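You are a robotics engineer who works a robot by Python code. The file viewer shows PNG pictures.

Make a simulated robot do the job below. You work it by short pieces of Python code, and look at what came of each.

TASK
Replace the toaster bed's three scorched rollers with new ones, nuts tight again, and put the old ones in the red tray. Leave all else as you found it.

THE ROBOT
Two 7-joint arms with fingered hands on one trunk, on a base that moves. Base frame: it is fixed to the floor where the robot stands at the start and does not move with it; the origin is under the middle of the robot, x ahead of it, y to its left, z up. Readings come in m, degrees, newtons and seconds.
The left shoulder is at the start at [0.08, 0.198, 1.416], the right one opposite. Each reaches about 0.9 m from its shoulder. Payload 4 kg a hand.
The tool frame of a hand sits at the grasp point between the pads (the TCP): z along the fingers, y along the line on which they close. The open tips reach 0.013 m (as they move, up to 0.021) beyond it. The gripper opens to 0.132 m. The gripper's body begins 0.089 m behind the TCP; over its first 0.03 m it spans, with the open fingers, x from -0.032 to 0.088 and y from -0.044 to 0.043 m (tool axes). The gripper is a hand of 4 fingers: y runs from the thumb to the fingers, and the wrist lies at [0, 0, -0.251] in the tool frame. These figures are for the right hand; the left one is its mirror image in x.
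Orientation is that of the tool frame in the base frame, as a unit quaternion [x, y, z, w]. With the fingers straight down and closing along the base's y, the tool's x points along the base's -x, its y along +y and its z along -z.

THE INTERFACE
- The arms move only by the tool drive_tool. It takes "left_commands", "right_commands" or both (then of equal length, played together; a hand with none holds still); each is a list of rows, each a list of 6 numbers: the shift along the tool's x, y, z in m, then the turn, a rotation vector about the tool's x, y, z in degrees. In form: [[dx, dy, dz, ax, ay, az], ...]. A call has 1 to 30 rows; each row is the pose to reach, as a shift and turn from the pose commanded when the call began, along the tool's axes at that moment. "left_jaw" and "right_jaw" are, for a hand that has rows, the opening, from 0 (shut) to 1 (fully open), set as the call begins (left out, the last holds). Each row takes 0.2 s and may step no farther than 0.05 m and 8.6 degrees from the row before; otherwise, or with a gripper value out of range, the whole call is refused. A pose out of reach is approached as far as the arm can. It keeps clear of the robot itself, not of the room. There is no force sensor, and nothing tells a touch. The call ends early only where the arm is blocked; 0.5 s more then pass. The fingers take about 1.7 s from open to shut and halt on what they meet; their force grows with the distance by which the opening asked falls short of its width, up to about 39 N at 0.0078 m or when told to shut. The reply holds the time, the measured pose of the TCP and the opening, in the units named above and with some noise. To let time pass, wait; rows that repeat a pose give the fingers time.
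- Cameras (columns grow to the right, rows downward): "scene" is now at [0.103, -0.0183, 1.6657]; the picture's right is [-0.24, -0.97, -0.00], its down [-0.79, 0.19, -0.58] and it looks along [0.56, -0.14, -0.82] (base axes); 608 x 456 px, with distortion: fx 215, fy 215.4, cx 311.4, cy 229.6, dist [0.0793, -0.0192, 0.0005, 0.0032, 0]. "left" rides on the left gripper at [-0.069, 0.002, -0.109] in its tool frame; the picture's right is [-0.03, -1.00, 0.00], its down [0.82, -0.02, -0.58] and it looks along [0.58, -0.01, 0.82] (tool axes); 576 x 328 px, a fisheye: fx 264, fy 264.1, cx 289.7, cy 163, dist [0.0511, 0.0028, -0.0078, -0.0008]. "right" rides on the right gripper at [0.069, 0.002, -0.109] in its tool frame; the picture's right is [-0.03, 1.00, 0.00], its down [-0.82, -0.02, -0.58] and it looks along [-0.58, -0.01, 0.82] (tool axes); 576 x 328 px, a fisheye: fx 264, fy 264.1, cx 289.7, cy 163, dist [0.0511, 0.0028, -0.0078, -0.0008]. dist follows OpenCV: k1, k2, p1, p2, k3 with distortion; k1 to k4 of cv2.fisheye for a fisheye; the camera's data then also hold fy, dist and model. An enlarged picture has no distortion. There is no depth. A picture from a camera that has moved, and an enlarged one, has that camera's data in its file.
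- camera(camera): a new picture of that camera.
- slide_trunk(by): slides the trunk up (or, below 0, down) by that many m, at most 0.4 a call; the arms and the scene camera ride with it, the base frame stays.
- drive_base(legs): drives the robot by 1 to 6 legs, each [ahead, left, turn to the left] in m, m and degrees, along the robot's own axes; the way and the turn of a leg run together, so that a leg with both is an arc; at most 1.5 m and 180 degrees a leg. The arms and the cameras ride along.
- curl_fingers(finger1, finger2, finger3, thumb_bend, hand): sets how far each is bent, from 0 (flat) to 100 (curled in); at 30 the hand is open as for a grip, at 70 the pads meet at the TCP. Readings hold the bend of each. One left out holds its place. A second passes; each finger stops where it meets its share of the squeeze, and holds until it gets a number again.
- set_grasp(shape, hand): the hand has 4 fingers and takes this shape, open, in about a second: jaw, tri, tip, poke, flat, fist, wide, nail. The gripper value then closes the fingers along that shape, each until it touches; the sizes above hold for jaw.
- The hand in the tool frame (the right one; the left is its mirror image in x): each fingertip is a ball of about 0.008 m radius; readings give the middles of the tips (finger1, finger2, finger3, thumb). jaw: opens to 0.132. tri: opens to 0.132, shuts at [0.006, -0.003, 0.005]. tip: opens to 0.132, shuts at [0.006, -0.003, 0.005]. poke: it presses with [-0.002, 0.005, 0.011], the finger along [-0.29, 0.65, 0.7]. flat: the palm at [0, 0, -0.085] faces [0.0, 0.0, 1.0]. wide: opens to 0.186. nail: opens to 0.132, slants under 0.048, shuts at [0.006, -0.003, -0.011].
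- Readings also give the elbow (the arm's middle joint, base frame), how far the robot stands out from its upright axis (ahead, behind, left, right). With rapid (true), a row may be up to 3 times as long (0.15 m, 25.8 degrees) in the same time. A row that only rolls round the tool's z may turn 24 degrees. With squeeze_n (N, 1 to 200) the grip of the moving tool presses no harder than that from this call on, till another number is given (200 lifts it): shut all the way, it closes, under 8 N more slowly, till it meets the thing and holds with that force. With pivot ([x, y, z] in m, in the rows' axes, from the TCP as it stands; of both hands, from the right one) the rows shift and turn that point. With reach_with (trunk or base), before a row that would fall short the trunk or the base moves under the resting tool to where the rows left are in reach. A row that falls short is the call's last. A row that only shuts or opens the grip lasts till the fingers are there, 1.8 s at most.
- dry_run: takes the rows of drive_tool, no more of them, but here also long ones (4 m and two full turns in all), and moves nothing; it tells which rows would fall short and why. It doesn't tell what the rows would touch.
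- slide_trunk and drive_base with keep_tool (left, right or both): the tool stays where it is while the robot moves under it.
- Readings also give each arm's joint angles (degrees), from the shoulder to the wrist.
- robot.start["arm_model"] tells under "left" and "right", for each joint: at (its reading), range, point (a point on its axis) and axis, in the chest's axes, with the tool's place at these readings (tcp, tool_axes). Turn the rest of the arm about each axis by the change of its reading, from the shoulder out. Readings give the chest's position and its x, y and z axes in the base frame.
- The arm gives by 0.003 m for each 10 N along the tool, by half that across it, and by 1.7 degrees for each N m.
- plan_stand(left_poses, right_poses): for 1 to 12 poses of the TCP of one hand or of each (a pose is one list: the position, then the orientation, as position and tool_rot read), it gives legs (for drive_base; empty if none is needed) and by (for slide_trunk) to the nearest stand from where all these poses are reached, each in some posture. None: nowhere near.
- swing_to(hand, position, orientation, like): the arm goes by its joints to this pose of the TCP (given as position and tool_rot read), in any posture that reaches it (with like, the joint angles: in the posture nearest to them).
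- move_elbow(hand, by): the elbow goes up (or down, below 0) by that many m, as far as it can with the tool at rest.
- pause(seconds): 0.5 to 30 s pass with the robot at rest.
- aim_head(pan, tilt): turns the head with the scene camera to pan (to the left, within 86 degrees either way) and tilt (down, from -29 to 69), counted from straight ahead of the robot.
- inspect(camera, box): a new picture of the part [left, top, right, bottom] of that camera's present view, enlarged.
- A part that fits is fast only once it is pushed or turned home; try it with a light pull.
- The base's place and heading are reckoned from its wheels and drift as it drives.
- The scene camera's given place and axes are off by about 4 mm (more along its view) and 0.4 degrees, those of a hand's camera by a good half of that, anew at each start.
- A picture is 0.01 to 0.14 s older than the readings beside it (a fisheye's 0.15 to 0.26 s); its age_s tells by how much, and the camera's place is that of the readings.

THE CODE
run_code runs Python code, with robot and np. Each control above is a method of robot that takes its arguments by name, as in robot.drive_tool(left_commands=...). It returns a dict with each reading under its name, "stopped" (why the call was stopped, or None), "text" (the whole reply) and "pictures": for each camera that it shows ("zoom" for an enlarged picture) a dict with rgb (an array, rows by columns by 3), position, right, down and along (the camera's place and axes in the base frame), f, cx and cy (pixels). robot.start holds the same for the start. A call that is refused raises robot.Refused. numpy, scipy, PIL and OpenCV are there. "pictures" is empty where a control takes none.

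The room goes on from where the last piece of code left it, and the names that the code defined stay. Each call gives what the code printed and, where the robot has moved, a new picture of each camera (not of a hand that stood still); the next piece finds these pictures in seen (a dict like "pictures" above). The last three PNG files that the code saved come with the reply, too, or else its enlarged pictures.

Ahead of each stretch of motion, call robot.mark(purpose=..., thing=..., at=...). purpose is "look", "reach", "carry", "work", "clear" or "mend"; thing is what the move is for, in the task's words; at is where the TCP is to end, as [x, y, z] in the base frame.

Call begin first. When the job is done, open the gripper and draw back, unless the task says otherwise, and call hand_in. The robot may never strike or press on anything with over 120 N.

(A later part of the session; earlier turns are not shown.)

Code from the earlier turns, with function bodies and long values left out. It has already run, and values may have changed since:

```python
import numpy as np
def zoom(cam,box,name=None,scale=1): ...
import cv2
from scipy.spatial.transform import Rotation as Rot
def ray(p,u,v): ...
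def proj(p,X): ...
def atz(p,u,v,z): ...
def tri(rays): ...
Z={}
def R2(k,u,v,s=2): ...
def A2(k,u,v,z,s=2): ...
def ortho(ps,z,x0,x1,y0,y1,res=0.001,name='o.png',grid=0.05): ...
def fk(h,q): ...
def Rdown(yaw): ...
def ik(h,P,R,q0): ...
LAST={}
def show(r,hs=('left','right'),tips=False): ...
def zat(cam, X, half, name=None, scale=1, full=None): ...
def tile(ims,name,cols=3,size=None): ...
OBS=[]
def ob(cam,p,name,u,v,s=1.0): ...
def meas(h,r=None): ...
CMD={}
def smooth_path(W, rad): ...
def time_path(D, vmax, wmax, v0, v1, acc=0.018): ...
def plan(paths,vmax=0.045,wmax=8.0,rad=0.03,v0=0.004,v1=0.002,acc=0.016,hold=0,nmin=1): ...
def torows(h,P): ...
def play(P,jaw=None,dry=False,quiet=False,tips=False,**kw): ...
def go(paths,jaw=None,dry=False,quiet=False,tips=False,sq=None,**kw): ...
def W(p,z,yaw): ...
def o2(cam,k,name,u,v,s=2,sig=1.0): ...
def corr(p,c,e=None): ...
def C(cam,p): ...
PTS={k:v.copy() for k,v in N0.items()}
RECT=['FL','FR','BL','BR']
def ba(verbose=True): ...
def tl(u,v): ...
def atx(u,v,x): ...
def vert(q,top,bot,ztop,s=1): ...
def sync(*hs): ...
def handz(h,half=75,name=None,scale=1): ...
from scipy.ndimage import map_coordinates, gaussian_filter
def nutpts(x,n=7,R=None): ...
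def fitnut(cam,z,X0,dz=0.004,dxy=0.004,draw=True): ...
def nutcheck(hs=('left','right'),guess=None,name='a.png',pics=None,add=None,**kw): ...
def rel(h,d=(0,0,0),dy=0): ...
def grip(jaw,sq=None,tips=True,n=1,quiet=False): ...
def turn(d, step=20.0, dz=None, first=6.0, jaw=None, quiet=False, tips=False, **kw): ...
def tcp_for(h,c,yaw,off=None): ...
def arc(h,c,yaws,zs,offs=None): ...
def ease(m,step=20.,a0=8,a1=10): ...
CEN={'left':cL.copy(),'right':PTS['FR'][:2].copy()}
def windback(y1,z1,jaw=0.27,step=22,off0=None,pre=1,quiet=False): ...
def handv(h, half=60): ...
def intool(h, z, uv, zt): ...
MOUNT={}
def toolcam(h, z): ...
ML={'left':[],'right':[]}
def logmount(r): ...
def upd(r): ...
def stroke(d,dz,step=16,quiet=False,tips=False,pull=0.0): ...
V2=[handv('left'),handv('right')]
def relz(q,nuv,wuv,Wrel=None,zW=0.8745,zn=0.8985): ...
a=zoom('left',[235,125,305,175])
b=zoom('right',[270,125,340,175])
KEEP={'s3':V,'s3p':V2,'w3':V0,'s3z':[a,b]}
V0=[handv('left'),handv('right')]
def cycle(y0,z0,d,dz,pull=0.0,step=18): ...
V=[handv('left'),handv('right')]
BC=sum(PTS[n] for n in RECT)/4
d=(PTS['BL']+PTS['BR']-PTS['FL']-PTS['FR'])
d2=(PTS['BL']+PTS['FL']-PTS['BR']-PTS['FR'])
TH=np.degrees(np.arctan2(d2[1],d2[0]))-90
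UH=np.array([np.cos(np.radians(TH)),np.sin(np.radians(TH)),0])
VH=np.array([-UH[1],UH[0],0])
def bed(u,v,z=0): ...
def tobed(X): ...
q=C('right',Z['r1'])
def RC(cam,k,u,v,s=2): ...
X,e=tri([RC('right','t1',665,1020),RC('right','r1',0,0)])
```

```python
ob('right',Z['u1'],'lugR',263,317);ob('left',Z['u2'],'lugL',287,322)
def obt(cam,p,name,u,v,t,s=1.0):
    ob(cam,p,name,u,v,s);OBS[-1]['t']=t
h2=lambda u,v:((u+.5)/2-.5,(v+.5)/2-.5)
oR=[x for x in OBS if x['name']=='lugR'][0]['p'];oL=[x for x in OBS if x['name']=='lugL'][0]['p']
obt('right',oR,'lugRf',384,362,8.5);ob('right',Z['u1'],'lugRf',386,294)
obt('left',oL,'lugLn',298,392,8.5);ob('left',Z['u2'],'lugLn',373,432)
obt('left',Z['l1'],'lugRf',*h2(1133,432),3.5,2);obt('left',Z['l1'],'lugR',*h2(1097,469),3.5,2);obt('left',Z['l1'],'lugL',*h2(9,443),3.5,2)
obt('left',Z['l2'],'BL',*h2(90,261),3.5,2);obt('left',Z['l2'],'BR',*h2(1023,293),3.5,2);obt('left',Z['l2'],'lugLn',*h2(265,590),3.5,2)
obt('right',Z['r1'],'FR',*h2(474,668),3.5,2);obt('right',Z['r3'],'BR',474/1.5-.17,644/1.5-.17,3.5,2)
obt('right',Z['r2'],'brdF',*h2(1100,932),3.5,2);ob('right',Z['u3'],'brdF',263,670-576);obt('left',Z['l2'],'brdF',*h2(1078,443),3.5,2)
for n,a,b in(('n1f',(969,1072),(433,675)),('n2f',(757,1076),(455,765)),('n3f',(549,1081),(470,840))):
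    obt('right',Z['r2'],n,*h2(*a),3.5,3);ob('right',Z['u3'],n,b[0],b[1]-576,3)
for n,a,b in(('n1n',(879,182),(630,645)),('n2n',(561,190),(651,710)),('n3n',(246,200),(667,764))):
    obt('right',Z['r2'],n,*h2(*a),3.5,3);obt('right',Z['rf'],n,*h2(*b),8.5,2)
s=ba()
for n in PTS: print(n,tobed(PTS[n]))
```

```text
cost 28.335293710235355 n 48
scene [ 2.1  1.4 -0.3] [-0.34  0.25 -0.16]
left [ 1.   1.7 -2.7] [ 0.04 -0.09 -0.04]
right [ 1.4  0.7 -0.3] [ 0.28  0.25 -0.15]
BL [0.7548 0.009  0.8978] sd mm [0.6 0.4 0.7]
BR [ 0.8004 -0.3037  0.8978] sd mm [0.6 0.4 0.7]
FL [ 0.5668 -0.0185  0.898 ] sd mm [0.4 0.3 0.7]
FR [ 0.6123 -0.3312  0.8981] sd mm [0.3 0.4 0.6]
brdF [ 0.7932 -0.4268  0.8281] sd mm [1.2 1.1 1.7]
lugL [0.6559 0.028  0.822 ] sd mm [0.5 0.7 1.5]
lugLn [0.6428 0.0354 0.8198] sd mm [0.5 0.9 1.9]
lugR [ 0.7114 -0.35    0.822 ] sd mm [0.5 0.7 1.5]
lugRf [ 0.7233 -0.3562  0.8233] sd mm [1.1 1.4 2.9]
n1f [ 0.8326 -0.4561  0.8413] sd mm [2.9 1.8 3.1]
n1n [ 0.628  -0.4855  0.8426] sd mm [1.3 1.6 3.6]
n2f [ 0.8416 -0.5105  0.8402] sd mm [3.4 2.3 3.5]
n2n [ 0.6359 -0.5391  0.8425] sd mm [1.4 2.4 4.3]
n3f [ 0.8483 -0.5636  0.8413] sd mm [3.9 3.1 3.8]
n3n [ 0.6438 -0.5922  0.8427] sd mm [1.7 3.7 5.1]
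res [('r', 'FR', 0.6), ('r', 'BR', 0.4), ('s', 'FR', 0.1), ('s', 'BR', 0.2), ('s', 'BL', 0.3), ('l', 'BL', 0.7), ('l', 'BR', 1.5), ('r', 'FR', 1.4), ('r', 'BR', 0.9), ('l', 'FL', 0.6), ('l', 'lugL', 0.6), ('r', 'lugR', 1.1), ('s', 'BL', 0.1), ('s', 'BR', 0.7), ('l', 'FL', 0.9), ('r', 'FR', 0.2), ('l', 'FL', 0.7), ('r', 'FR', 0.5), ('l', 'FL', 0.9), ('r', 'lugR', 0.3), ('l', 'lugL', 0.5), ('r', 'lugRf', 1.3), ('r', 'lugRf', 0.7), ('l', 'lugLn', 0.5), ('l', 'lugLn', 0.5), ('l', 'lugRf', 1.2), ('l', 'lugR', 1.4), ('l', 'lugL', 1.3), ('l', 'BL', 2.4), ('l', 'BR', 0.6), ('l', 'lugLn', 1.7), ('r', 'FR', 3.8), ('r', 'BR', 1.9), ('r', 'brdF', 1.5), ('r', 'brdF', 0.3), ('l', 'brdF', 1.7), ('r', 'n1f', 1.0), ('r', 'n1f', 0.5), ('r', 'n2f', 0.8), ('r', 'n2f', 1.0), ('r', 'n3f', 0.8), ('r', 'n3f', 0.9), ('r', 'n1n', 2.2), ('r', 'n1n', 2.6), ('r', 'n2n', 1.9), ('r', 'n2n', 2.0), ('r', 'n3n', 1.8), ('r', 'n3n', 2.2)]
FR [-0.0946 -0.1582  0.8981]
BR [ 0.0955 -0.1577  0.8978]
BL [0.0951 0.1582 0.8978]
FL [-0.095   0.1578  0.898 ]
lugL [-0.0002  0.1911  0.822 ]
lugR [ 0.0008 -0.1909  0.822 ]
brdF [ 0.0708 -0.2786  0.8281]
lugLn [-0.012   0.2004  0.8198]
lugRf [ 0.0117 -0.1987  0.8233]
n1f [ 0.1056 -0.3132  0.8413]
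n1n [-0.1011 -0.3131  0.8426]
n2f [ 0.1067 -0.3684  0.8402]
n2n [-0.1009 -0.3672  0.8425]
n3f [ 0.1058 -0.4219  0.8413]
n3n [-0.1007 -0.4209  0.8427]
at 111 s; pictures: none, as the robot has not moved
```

```python
ZT=0.8175
SPOT={'FL':bed(-0.11,0.25),'FR':bed(-0.13,-0.24),'BL':bed(0.08,0.25),'BR':bed(0.12,-0.235)}
CENS={'FL':CEN['left'].copy(),'FR':CEN['right'].copy()}
def NW(h,c,z,yaw): return list(tcp_for(h,c,yaw))+[z,yaw]
paths={}
for h,n in(('left','FL'),('right','FR')):
    y0=CMD[h]['yaw']
    paths[h]=[rel(h,(0,0,0.025)),NW(h,SPOT[n],0.925,115),NW(h,SPOT[n],0.86,98),NW(h,SPOT[n],0.8315,98)]
P=plan(paths,vmax=0.035,wmax=18,rad=0.015,acc=0.010,v1=0.001)
play(P,dry=True)
robot.mark(purpose='carry',thing='front nuts',at=[float(x) for x in P['right'][-1,:3]])
r=play(P,rapid=True)
V=[handv('left'),handv('right')];KEEP['p1']=V;tile(V,'a.png')
```

```text
17 rows: every row is in reach
left fingertips at the last pose, as now bent (base frame): [[0.526, 0.105, 0.829], [0.52, 0.067, 0.829], [0.556, 0.072, 0.829], [0.535, 0.106, 0.83]]
right fingertips at the last pose, as now bent (base frame): [[0.589, -0.453, 0.826], [0.571, -0.419, 0.828], [0.606, -0.414, 0.827], [0.598, -0.452, 0.827]]
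left p [0.5353 0.0881 0.8369] yaw 98.0 tilt(0.01,-0.16) w 0.0056 j [17.6, -35.7, 38.9, 89.0, 143.0, 112.9, -54.6] | err mm [-1.  -0.3  5.4] yaw 0.03
right p [ 0.5917 -0.4345  0.8372] yaw 97.9 tilt(0.54,0.44) w 0.0056 j [14.1, -31.7, 22.6, 103.5, 142.2, 115.3, -52.1] | err mm [0.2 0.6 5.7] yaw -0.14
t 115.6 chest [0.2559, -0.2274, 1.4134]
at 116 s; pictures: scene, right, left, a.png
```

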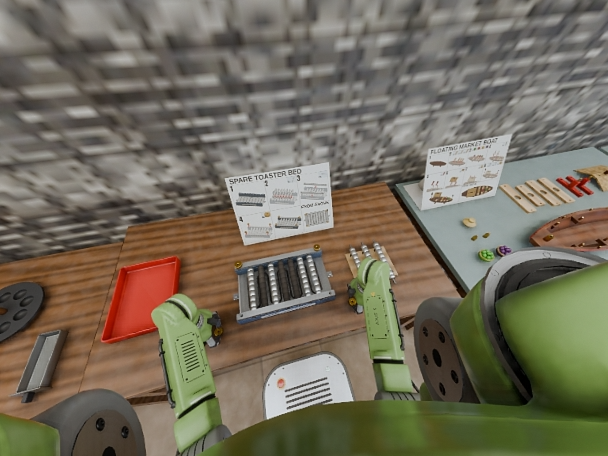

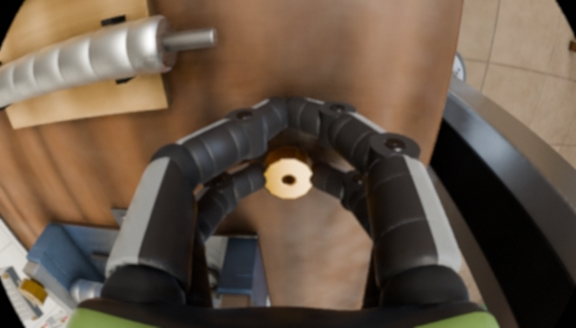

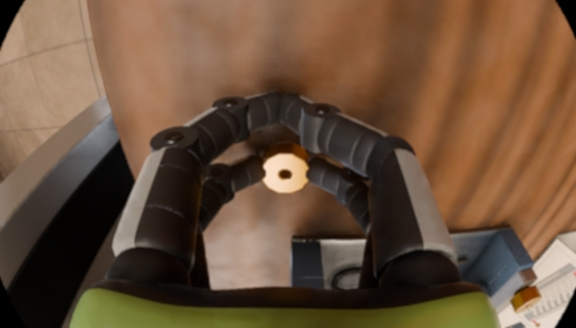

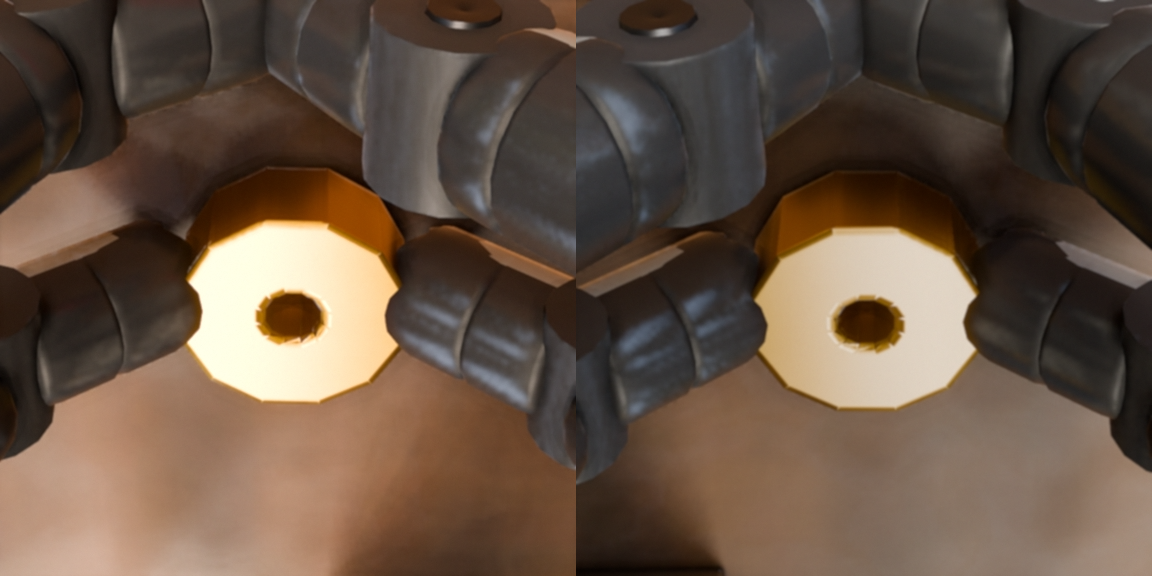

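```python
ZT=0.8245
r=go({h:[rel(h,(0,0,0.0045))] for h in('left','right')},vmax=0.004)
Z['v1']=zoom('scene',[225,235,345,330],'a.png',2)
a=zat('scene',PTS['FL'],12);b=zat('scene',PTS['FR'],12);c=zat('scene',PTS['BL'],12);d=zat('scene',PTS['BR'],12)
tile([c,d,a,b],'b.png',2);KEEP['sc1']=[a,b,c,d]
```

```text
left p [0.5357 0.0876 0.8373] yaw 98.1 tilt(-0.32,-0.02) w 0.0056 j [17.5, -36.0, 39.2, 89.2, 142.7, 113.4, -54.8] | err mm [-0.6 -0.8  1.3] yaw 0.11
right p [ 0.5916 -0.435   0.8363] yaw 97.7 tilt(0.20,0.58) w 0.0056 j [14.1, -31.9, 22.9, 103.7, 141.8, 115.9, -52.4] | err mm [0.1 0.1 0.3] yaw -0.30
t 116.3 chest [0.2575, -0.2276, 1.4135]
at 116 s; pictures: scene, a.png, b.png
```

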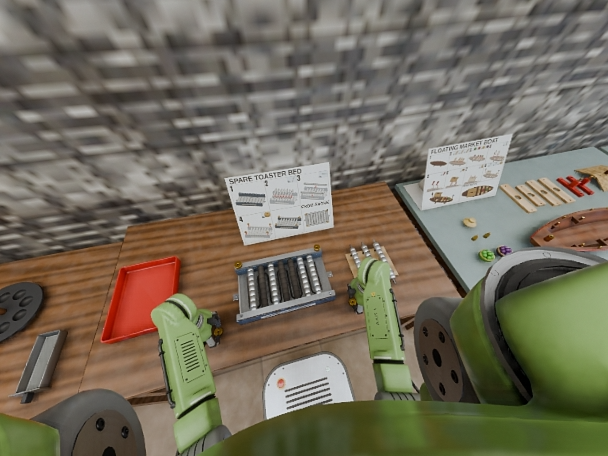

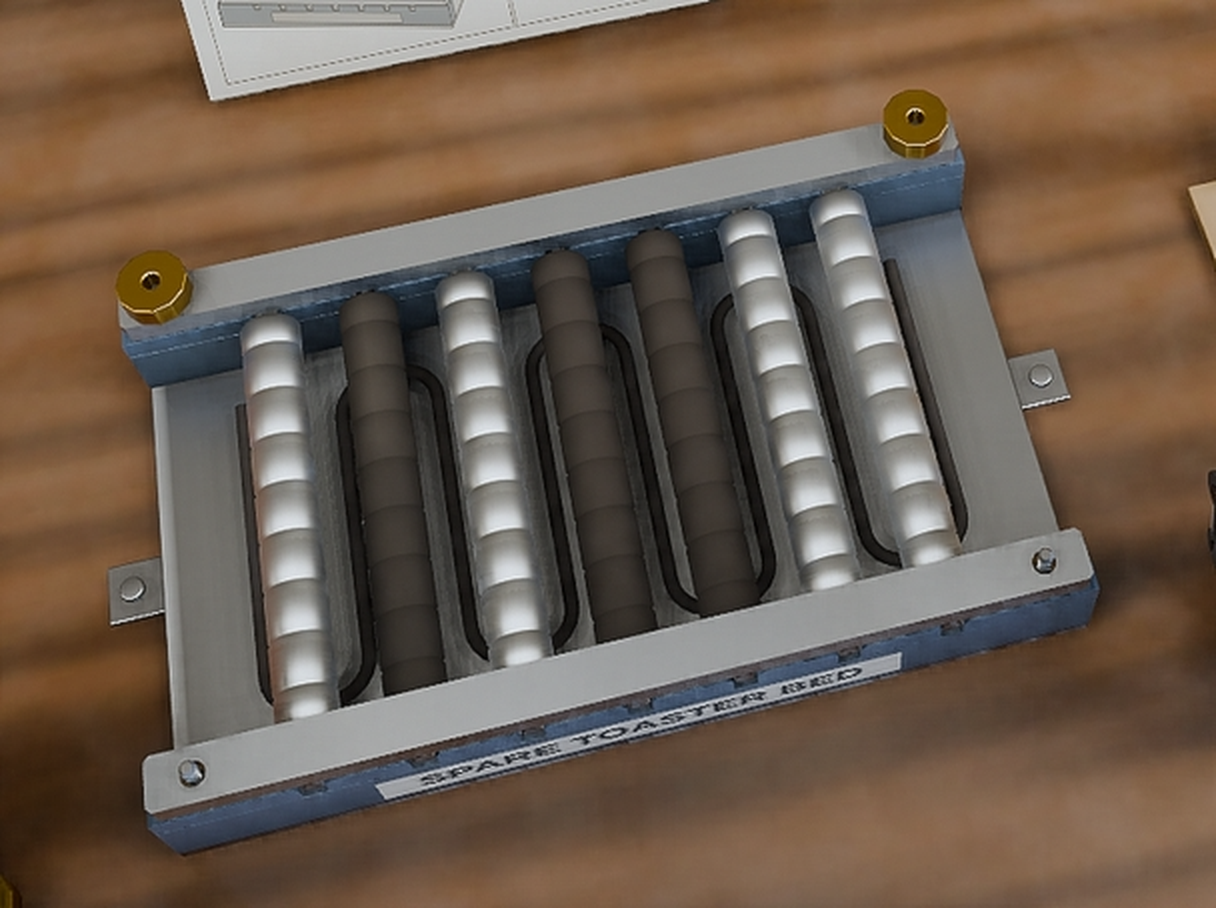

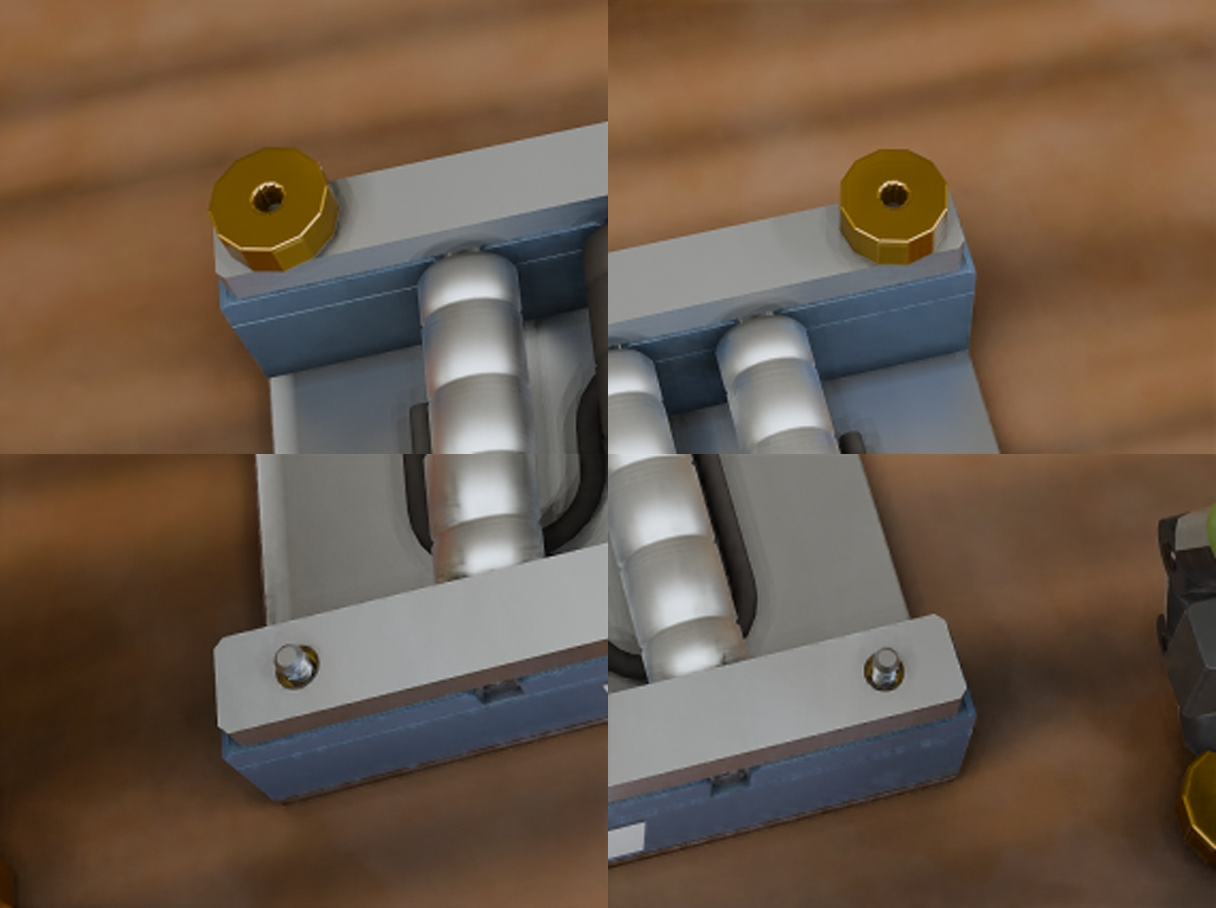

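```python
PLACED={'FL':(CMD['left']['p'].copy(),CMD['left']['yaw']),'FR':(CMD['right']['p'].copy(),CMD['right']['yaw'])}
CEN={'left':np.array([0.7553,0.0089]),'right':np.array([0.8000,-0.3038])}
paths={}
for h,y,z in(('left',-7,0.8997),('right',-97,0.9005)):
    paths[h]=[rel(h,(0,0,0.10),-10),NW(h,CEN[h],0.935,y),NW(h,CEN[h],z,y)]
P=plan(paths,vmax=0.04,wmax=18,rad=0.03,acc=0.010,v1=0.001)
P={h:np.r_[[rel(h)]*2,P[h]] for h in P}
play(P,dry=True)
robot.mark(purpose='reach',thing='back nuts',at=[float(x) for x in P['right'][-1,:3]])
r=play(P,{'left':0.28,'right':0.28},rapid=True)
V=[handv('left'),handv('right')];KEEP['b0']=V;tile(V,'a.png')
print({k:v for k,v in LAST.items() if 'allow' in k})
```

```text
19 rows: every row is in reach
left fingertips at the last pose, as now bent (base frame): [[0.791, 0.011, 0.897], [0.757, 0.026, 0.897], [0.753, -0.009, 0.897], [0.79, 0.002, 0.898]]
right fingertips at the last pose, as now bent (base frame): [[0.809, -0.268, 0.896], [0.818, -0.306, 0.897], [0.782, -0.301, 0.897], [0.8, -0.267, 0.897]]
STOPPED stopped in row 7 (left hand): the arm was blocked (arm near the robot's body); the commanded pose is now the measured one
left p [0.5371 0.0871 0.8845] yaw 93.6 tilt(-0.17,0.16) w 0.0368 j [17.4, -40.2, 46.3, 93.2, 137.0, 123.4, -64.8] | err mm [-236.1   80.4  -15.2] yaw 100.56
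right p [ 0.5941 -0.433   0.9115] yaw 88.7 tilt(0.33,0.16) w 0.0375 j [13.6, -34.8, 30.4, 111.8, 129.0, 136.3, -55.3] | err mm [-208.1 -147.1   11. ] yaw -174.30
t 118.8 chest [0.2579, -0.2277, 1.4136]
{"left joints allow a turn about the tool's z of": [10.0, -240.0], "right joints allow a turn about the tool's z of": [230.0, -70.0]}
at 119 s; pictures: scene, right, left, a.png
```

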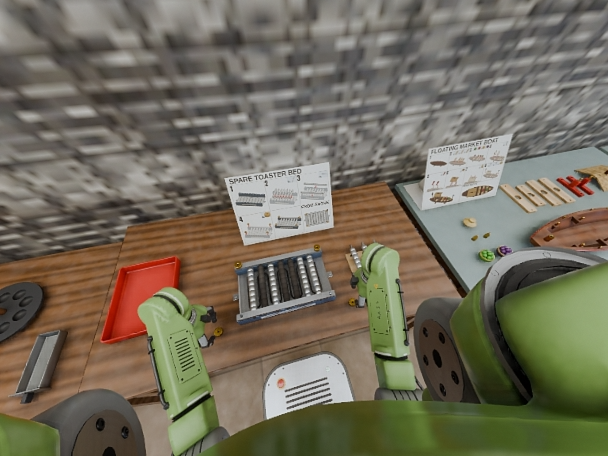

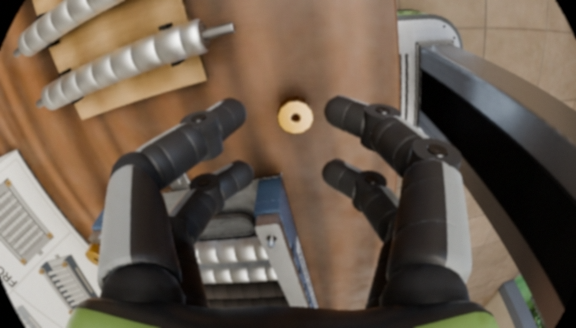

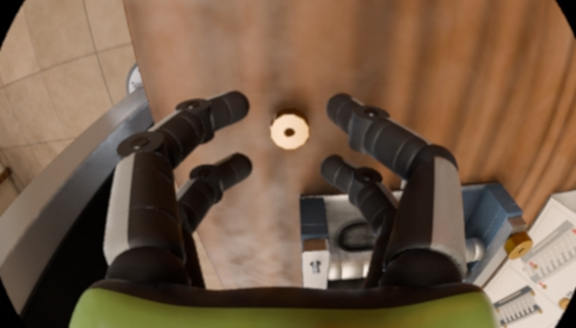

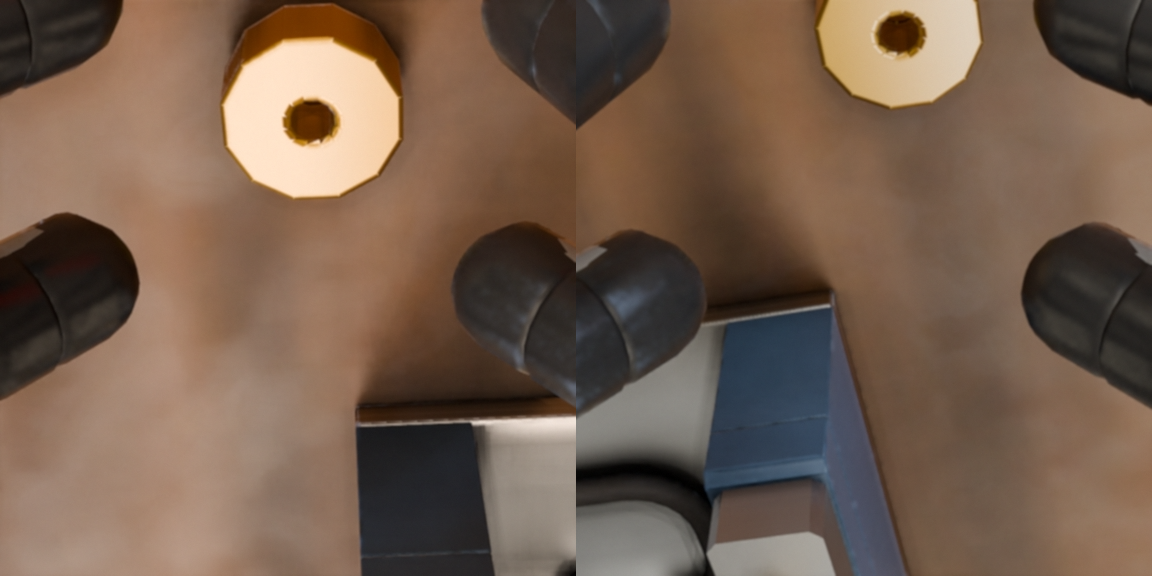

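```python
def hardsync(h):
    p,y,R=meas(h);y0=CMD[h]['yaw'] if False else y
    CMD[h]=dict(p=p.copy(),yaw=y)
hardsync('left');hardsync('right');print(CMD)
ERR={'left':[],'right':[]}
_play=play
def play(P,jaw=None,dry=False,quiet=False,tips=False,free=False,**kw):
    r=_play(P,jaw,dry,quiet,tips,**kw)
    if dry: return r
    if r.get('stopped'):
        for h in P:
            p,y,R=meas(h);ys=P[h][:,3];k=np.argmin(np.linalg.norm(P[h][:,:3]-p,axis=1)*1000+np.abs((ys-y+180)%360-180))
            CMD[h]=dict(p=p.copy(),yaw=ys[k]+((y-ys[k]+180)%360-180))
    else:
        for h in P:
            p,y,R=meas(h);M=R.as_matrix();ERR[h].append(np.r_[(p-CMD[h]['p'])*1000,(y-CMD[h]['yaw']+180)%360-180,np.degrees(M[:2,2]),LAST['time_s']])
    return r
print('FL nut',tobed(atz(C('left',V[0]),311,122,ZT+.012)),'FR nut',tobed(atz(C('right',V[1]),899-576,34,ZT+.012)),[tobed(SPOT[k]) for k in('FL','FR')])
KEEP['nutsF']=(V,[(311,122),(899-576,34)])
paths={}
for h,y,z in(('left',-7,0.902),('right',-97,0.902)):
    mid=bed(-0.01,0.235 if h=='left' else -0.235)
    paths[h]=[[mid[0],mid[1],0.935,CMD[h]['yaw']*.6+y*.4],NW(h,CEN[h],0.935,y),NW(h,CEN[h],z,y)]
P=plan(paths,vmax=0.04,wmax=18,rad=0.03,acc=0.010,v1=0.001)
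for h in P: print(np.array([np.r_[tobed(x[:3]),x[3]] for x in P[h]]))
play(P,dry=True)
```

```text
{'left': {'p': array([0.5371, 0.0871, 0.8845]), 'yaw': 93.56486943320229}, 'right': {'p': array([ 0.5941, -0.433 ,  0.9115]), 'yaw': 88.70293792025214}}
FL nut [-0.1109  0.2485  0.8365] FR nut [-0.1293 -0.2368  0.8365] [array([-0.11,  0.25,  0.  ]), array([-0.13, -0.24,  0.  ])]
[[-0.1046  0.2651  0.8869 91.685 ]
 [-0.0957  0.2623  0.8914 88.0743]
 [-0.0825  0.2581  0.8981 82.7209]
 [-0.065   0.2525  0.907  75.6242]
 [-0.0432  0.2456  0.9181 66.7853]
 [-0.0187  0.2368  0.9292 56.622 ]
 [ 0.006   0.2241  0.9346 45.4306]
 [ 0.0297  0.2086  0.935  33.858 ]
 [ 0.0533  0.193   0.935  22.2724]
 [ 0.0765  0.1775  0.935  10.867 ]
 [ 0.0962  0.1644  0.9344  1.1759]
 [ 0.1103  0.1551  0.9274 -5.7275]
 [ 0.1129  0.1533  0.9144 -7.    ]
 [ 0.1129  0.1533  0.9058 -7.    ]
 [ 0.1129  0.1533  0.902  -7.    ]]
[[ -0.1211  -0.2552   0.9127  84.8848]
 [ -0.1087  -0.2529   0.9152  77.0068]
 [ -0.0898  -0.2495   0.919   65.0434]
 [ -0.0647  -0.2449   0.924   49.1085]
 [ -0.0377  -0.24     0.9294  31.9647]
 [ -0.0136  -0.2323   0.9333  14.8209]
 [  0.0063  -0.2206   0.9349  -2.3228]
 [  0.0234  -0.2062   0.935  -19.4666]
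 [  0.0403  -0.1917   0.935  -36.6104]
 [  0.0572  -0.1771   0.935  -53.7542]
 [  0.0741  -0.1626   0.935  -70.8967]
 [  0.0889  -0.1499   0.9334 -85.8812]
 [  0.0992  -0.1409   0.9232 -96.4187]
 [  0.0998  -0.1404   0.9082 -97.    ]
 [  0.0998  -0.1404   0.902  -97.    ]]
15 rows: every row is in reach
left fingertips at the last pose, as now bent (base frame): [[0.793, 0.032, 0.896], [0.757, 0.037, 0.896], [0.751, -0.017, 0.896], [0.787, -0.021, 0.896]]
right fingertips at the last pose, as now bent (base frame): [[0.83, -0.272, 0.898], [0.827, -0.308, 0.898], [0.773, -0.301, 0.897], [0.778, -0.265, 0.898]]
at 119 s; pictures: scene
```

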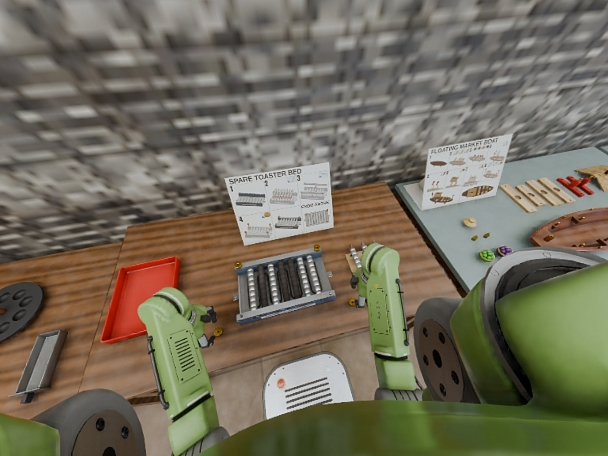

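```python
robot.mark(purpose='reach',thing='back nuts',at=[float(x) for x in P['right'][-1,:3]])
r=play(P,rapid=True)
V=[handv('left'),handv('right')];KEEP['b0']=V;tile(V,'a.png')
print({k:v for k,v in LAST.items() if 'allow' in k})
```

```text
left p [0.7734 0.0069 0.9008] yaw -7.0 tilt(-0.44,0.37) w 0.0368 j [-4.7, 2.3, 46.6, 46.3, 140.3, 117.2, -139.8] | err mm [ 0.2  0.2 -1.2] yaw 0.00
right p [ 0.8029 -0.2881  0.9019] yaw -96.7 tilt(0.50,0.13) w 0.0375 j [-8.0, 21.0, -2.1, 86.4, 131.3, 132.4, 154.2] | err mm [ 0.7 -2.2 -0.1] yaw 0.27
t 122.2 chest [0.2589, -0.2279, 1.4135]
{"left joints allow a turn about the tool's z of": [30.0, -320.0], "right joints allow a turn about the tool's z of": [10.0, -330.0]}
at 122 s; pictures: scene, right, left, a.png
```

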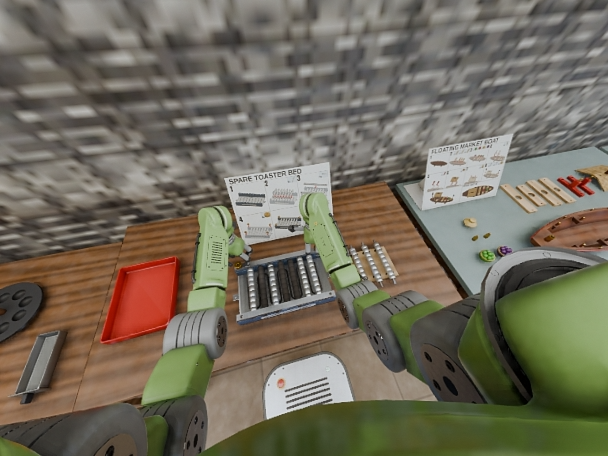

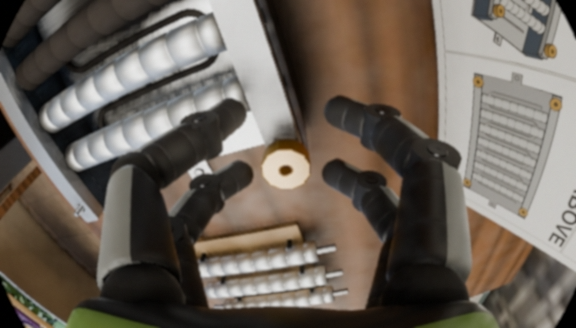

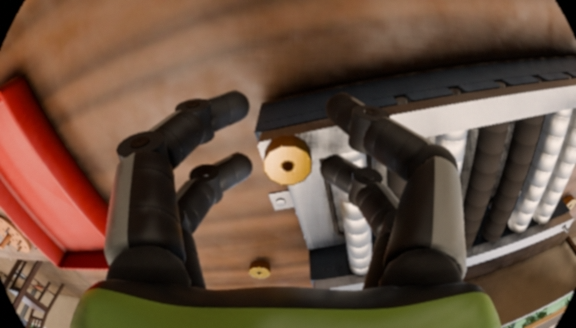

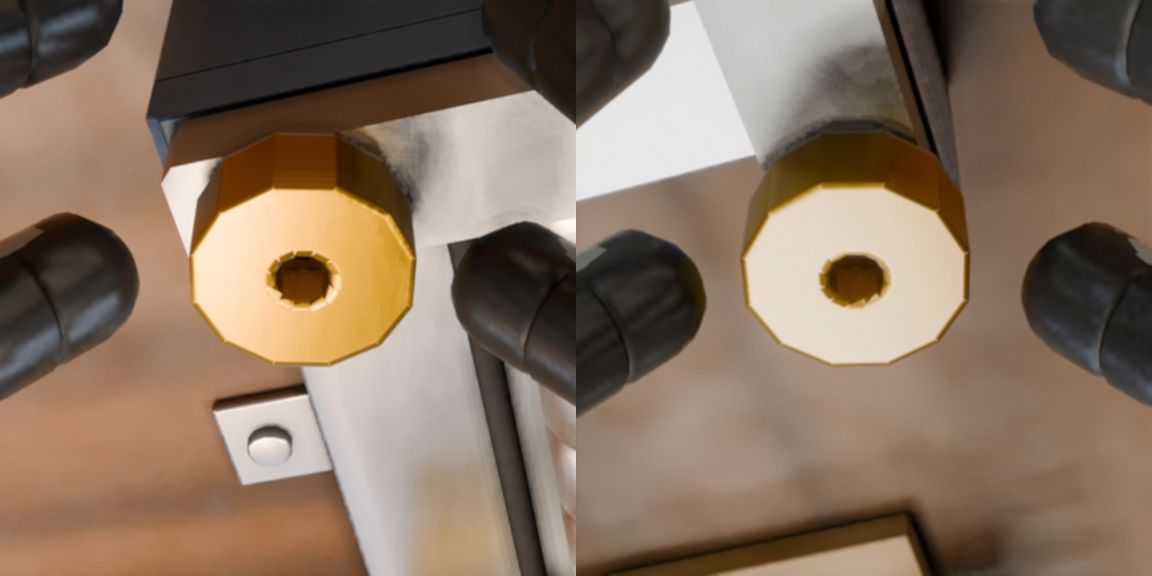

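```python
for h in ML:
    B=Rot.from_matrix([m[0] for m in ML[h]]).mean().as_matrix();p=np.mean([m[1] for m in ML[h]],0);MOUNT[h]=(B,p);print(h,len(ML[h]),p)
R0=Rdown(0).as_matrix()
def handcam(h,z):
    # camera in a frame with the TCP at the origin and the hand at yaw 0 (z up)
    t=toolcam(h,z);t.update({k:R0@t[k] for k in('position','right','down','along')});return t
def edgefit(q,rgb,X0,Rn=0.01345,iters=4,ang=None,skip=0):
    lab=cv2.cvtColor(rgb,cv2.COLOR_RGB2LAB).astype(float)
    G=[(gaussian_filter(lab[...,k],1.2,order=(0,1)),gaussian_filter(lab[...,k],1.2,order=(1,0))) for k in(0,1,2)]
    def sc(x):
        P,v=nutpts(x,7,Rn);uv=proj(q,P);vv=proj(q,v);t=np.repeat(np.diff(vv,axis=0),7,0);n=np.stack([t[:,1],-t[:,0]],1);n/=np.linalg.norm(n,axis=1)[:,None]
        s=0
        for (gx,gy),w in zip(G,(1,1,2)):
            s=s+w*np.abs(map_coordinates(gx,uv.T[::-1],order=1)*n[:,0]+map_coordinates(gy,uv.T[::-1],order=1)*n[:,1])
        return -np.mean(np.sqrt(s+.01))
    return sc
def nutsize(h,z,c):
    # c: hole centre in the picture; returns the point on its ray for several assumed depths
    q=handcam(h,z);return q
for key,uvs,ws in(('w3',[(288.5,311),(866-576,313)],(228,232)),('w4',[(294,305),(860-576,315)],(228,234)),('b0',[(303,280),(280,279)],(225,229))):
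    for h,z,uv,w in zip(('left','right'),KEEP[key],uvs,ws):
        q=handcam(h,z);o,d=ray(q,*uv);L=0.0267*q['f']/w/(d@q['along'])
        print(key,h,'by size',np.round((o+d*L)*1000,1),'z-2',np.round(atz(q,*uv,-.002)*1000,1),'z-4',np.round(atz(q,*uv,-.004)*1000,1))
ob('left',V[0],'BL',303,280);ob('right',V[1],'BR',280,279);ob('left',V[0],'lugL',270,448)
for h,n,z,uv in(('left','BL',V[0],(303,280)),('right','BR',V[1],(280,279))): print(atz(C(h,z),*uv,0.8985),PTS[n])
```

```text
left 1 [-0.0684  0.0015 -0.1088]
right 1 [ 0.0692  0.0012 -0.1085]
w3 left by size [-18.6   1.2  -2.4] z-2 [-18.3   1.2  -2. ] z-4 [-19.8   1.2  -4. ]
w3 right by size [18.5  0.1 -1.6] z-2 [18.8  0.1 -2. ] z-4 [20.4  0.  -4. ]
w4 left by size [-18.    0.5  -2.8] z-2 [-17.4   0.5  -2. ] z-4 [-18.9   0.5  -4. ]
w4 right by size [17.9 -0.6 -0.5] z-2 [19.1 -0.6 -2. ] z-4 [20.7 -0.7 -4. ]
b0 left by size [-16.7  -0.5  -6.1] z-2 [-13.8  -0.4  -2. ] z-4 [-15.2  -0.4  -4. ]
b0 right by size [16.4 -1.  -5.3] z-2 [13.9 -0.9 -2. ] z-4 [15.4 -1.  -4. ]
[0.7591 0.0091 0.8985] [0.7548 0.009  0.8978]
[ 0.8003 -0.303   0.8985] [ 0.8004 -0.3037  0.8978]
at 122 s; pictures: none, as the robot has not moved
```

```python
def rz(y,v): a=np.radians(y);return np.array([np.cos(a)*v[0]-np.sin(a)*v[1],np.sin(a)*v[0]+np.cos(a)*v[1]])
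CEN['left']=CEN['left']+rz(-7,(.0023,-.0010));CEN['right']=CEN['right']+rz(-97,(-.0024,-.0007))
r=go({'left':[NW('left',CEN['left'],0.8996,-7)],'right':[NW('right',CEN['right'],0.8995,-97)]},vmax=0.004)
V=[handv('left'),handv('right')];KEEP['b1']=V
robot.mark(purpose='work',thing='back nuts',at=[float(x) for x in CMD['right']['p']])
r=grip({'left':0,'right':0})
V2=[handv('left'),handv('right')];tile(V+V2,'a.png',2)
```

```text
left p [0.7753 0.0058 0.8985] yaw -7.0 tilt(-0.44,0.37) w 0.0368 j [-4.8, 2.9, 45.9, 45.9, 140.6, 116.7, -139.3] | err mm [-0.   0.4 -1.1] yaw 0.00
right p [ 0.8017 -0.2843  0.8994] yaw -96.7 tilt(0.50,0.13) w 0.0375 j [-8.3, 20.9, -2.3, 86.3, 131.8, 131.6, 155.0] | err mm [-0.1 -0.8 -0.1] yaw 0.27
t 122.9 chest [0.2591, -0.2277, 1.4134]
left p [0.775  0.0081 0.8959] yaw -6.9 tilt(-0.22,0.24) w 0.0084 j [-4.8, 2.8, 45.8, 46.1, 140.8, 116.3, -139.1] | err mm [-0.3  2.7 -3.7] yaw 0.12
    tips [[-0.0184, 0.005, 0.0036], [0.0171, 0.0174, 0.004], [0.0174, -0.019, 0.0053], [-0.0177, -0.0041, 0.0023]] bend [72.0, 65.0, 64.0, 72.0]
right p [ 0.8015 -0.2841  0.8998] yaw -97.2 tilt(0.42,0.22) w 0.0062 j [-8.3, 20.9, -2.3, 86.3, 132.0, 131.5, 155.6] | err mm [-0.3 -0.6  0.3] yaw -0.22
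    tips [[0.0179, 0.0062, 0.0033], [-0.0181, 0.0189, 0.0044], [-0.018, -0.0181, 0.0044], [0.0186, -0.0028, 0.004]] bend [71.0, 64.0, 65.0, 71.0]
t 128.0 chest [0.2597, -0.2274, 1.4135]
at 128 s; pictures: scene, right, left, a.png
```

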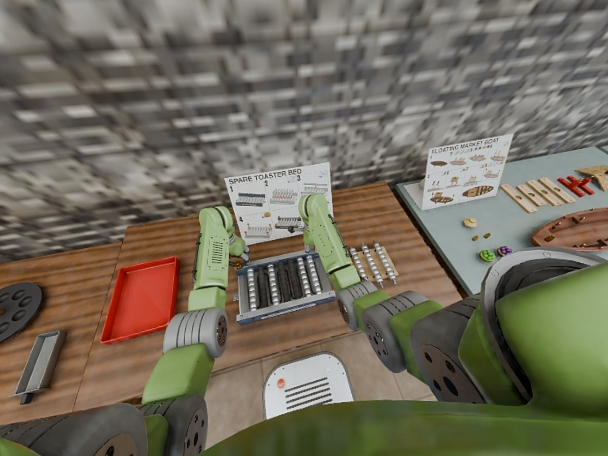

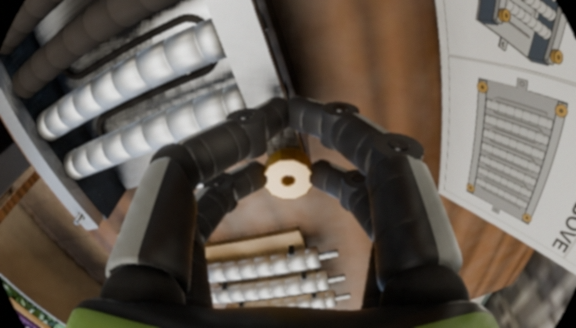

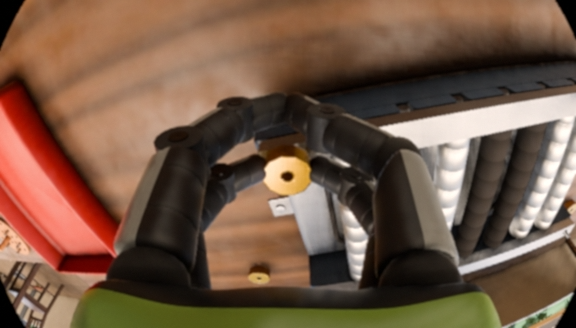

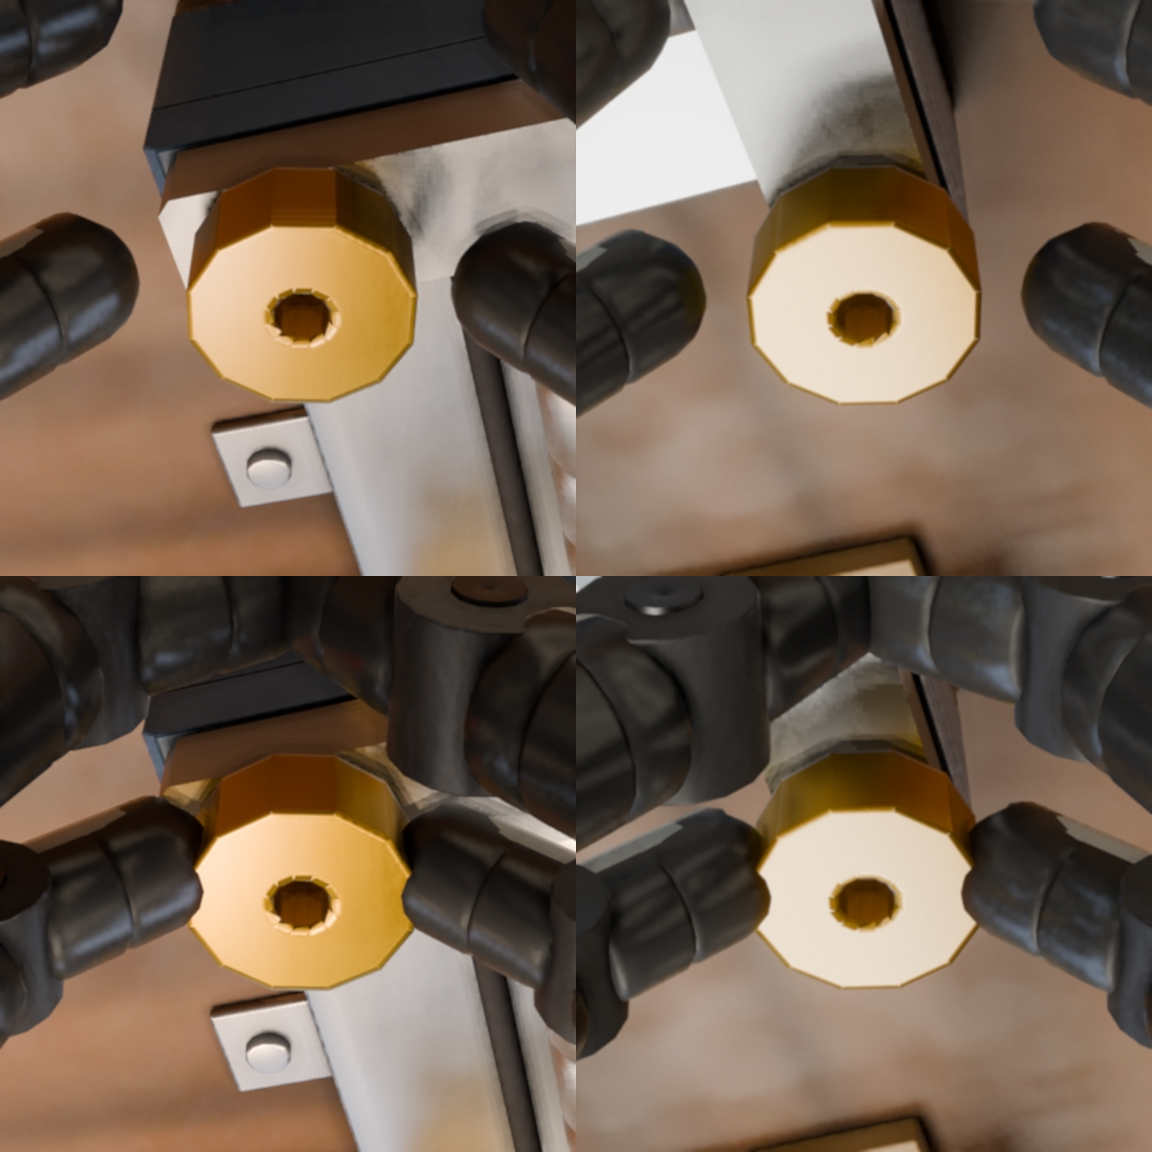

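```python
CEN['left']=CEN['left']+rz(-7,(-.0005,-.0006))
f=ease(330,16,a0=4)
P={h:arc(h,CEN[h],CMD[h]['yaw']+d*f,CMD[h]['p'][2]+0.0016*np.sqrt(f)) for h,d in(('left',315),('right',330))}
rr=play(P,dry=True)
if 'every row' in rr['text']:
    r=play(P,rapid=True,tips=True)
    V=[handv('left'),handv('right')];KEEP['b2']=V;tile(V,'a.png')
```

```text
23 rows: every row is in reach
left fingertips at the last pose, as now bent (base frame): [[0.782, -0.017, 0.896], [0.769, 0.019, 0.896], [0.741, -0.003, 0.896], [0.775, -0.022, 0.897]]
right fingertips at the last pose, as now bent (base frame): [[0.826, -0.277, 0.898], [0.815, -0.313, 0.898], [0.785, -0.291, 0.898], [0.819, -0.271, 0.898]]
left p [ 0.7669 -0.0063  0.8985] yaw -51.6 tilt(-0.36,-0.21) w 0.0082 j [-6.1, 12.9, 16.6, 73.3, 133.7, 129.2, 170.0] | err mm [-1.1  0.8 -2.7] yaw 0.41
    tips [[-0.0184, 0.005, 0.0036], [0.0171, 0.0174, 0.004], [0.0182, -0.0175, 0.0046], [-0.0177, -0.0041, 0.0023]] bend [72.0, 65.0, 64.0, 72.0]
right p [ 0.811  -0.2878  0.8999] yaw -126.6 tilt(0.26,0.26) w 0.0055 j [-7.4, 10.8, 22.5, 68.7, 135.3, 126.7, -172.7] | err mm [ 0.6 -0.8 -1.2] yaw 0.39
    tips [[0.0179, 0.0062, 0.0033], [-0.0186, 0.0181, 0.0046], [-0.018, -0.0186, 0.0052], [0.0186, -0.0028, 0.004]] bend [71.0, 64.0, 64.0, 71.0]
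t 135.5 chest [0.2621, -0.2291, 1.4123]
at 136 s; pictures: scene, right, left, a.png
```

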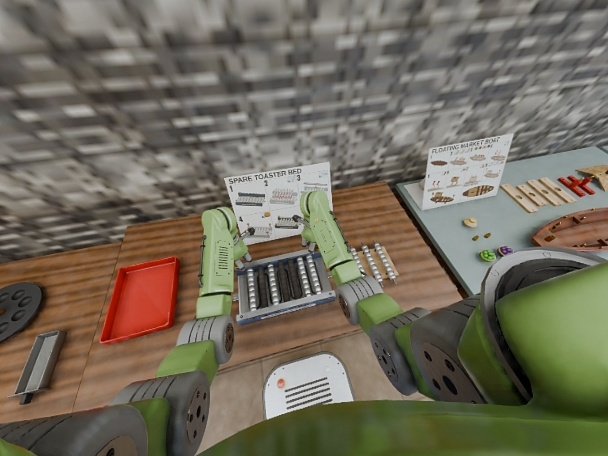

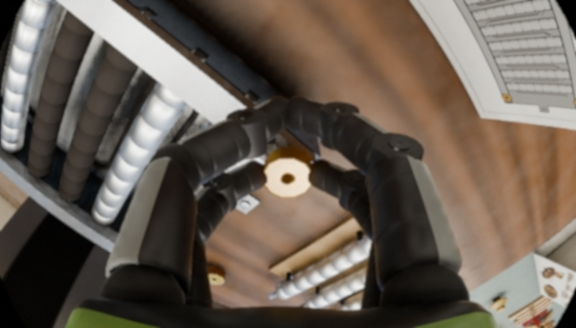

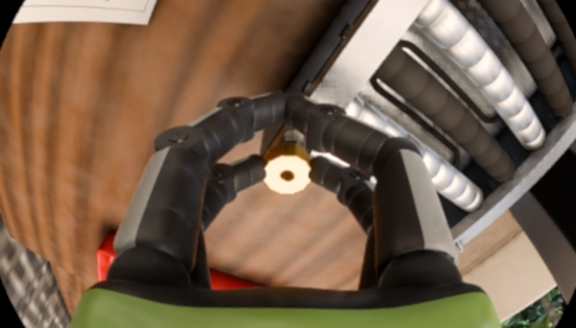

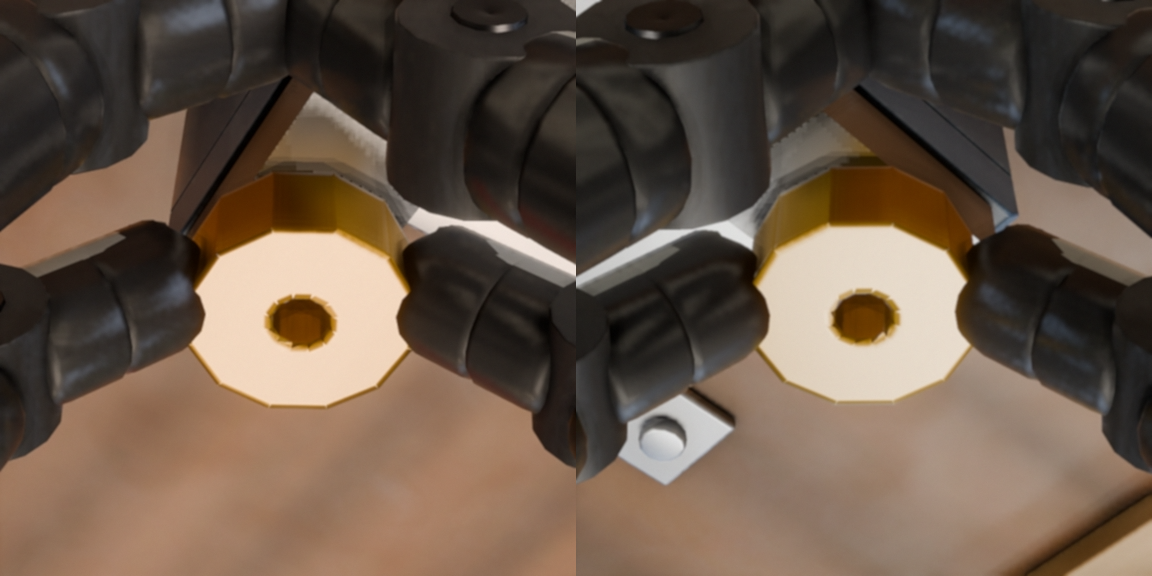

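```python
for k in range(1,5):
    r=cycle({'left':-22,'right':-97},{'left':0.9003+0.00085*k,'right':0.8999+0.00085*k},{'left':300+15*(k==4),'right':300+15*(k==4)},0.00085,0.004*(k==4))
    if r.get('stopped') or any(abs(ERR[h][-1][3])>3 for h in CMD): break
V=[handv('left'),handv('right')];KEEP['b5']=V;tile(V,'a.png')
```

```text
left p [ 0.7568 -0.0109  0.9011] yaw -81.7 tilt(-0.56,-0.12) w 0.0055 j [-6.6, 9.8, 20.0, 73.7, 132.6, 130.7, 139.3] | err mm [-2.6 -0.2 -0.9] yaw 0.27
right p [ 0.8174 -0.296   0.9016] yaw -156.6 tilt(0.74,0.39) w 0.0057 j [-6.3, 9.6, 26.7, 65.0, 136.2, 125.0, -142.9] | err mm [ 1.2 -1.7 -0. ] yaw 0.43
t 151.8 chest [0.2601, -0.2296, 1.4087]
left p [ 0.7576 -0.0107  0.9012] yaw -81.4 tilt(-0.41,0.05) w 0.0073 j [-6.7, 9.5, 20.7, 73.7, 131.9, 131.4, 139.3] | err mm [-1.8  0.  -1.7] yaw 0.60
right p [ 0.8174 -0.2963  0.9022] yaw -157.0 tilt(0.81,0.05) w 0.0048 j [-6.5, 8.4, 29.8, 63.0, 136.0, 124.9, -142.3] | err mm [ 1.2 -2.  -0.3] yaw -0.04
t 165.4 chest [0.2618, -0.2293, 1.4074]
left p [ 0.758  -0.0092  0.9005] yaw -81.2 tilt(-0.50,0.12) w 0.0067 j [-6.7, 9.6, 20.7, 74.2, 131.4, 132.2, 138.7] | err mm [-1.4  1.5 -3.2] yaw 0.76
right p [ 0.8173 -0.2964  0.9038] yaw -156.6 tilt(0.45,0.09) w 0.0047 j [-6.4, 7.3, 32.6, 61.2, 136.0, 125.1, -142.8] | err mm [ 1.1 -2.1  0.5] yaw 0.43
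t 179.3 chest [0.2618, -0.2273, 1.4058]
left p [ 0.7636 -0.0083  0.906 ] yaw -66.7 tilt(-0.25,0.03) w 0.0064 j [-6.4, 11.0, 20.0, 73.9, 131.1, 132.9, 152.6] | err mm [-0.3  1.2 -2.5] yaw 0.26
right p [ 0.8139 -0.2908  0.9097] yaw -141.9 tilt(0.29,0.22) w 0.0079 j [-7.1, 6.9, 33.2, 61.8, 135.3, 126.7, -157.7] | err mm [ 0.1 -0.5  1.5] yaw 0.07
t 193.2 chest [0.2599, -0.2271, 1.4064]
at 194 s; pictures: scene, right, left, a.png
```

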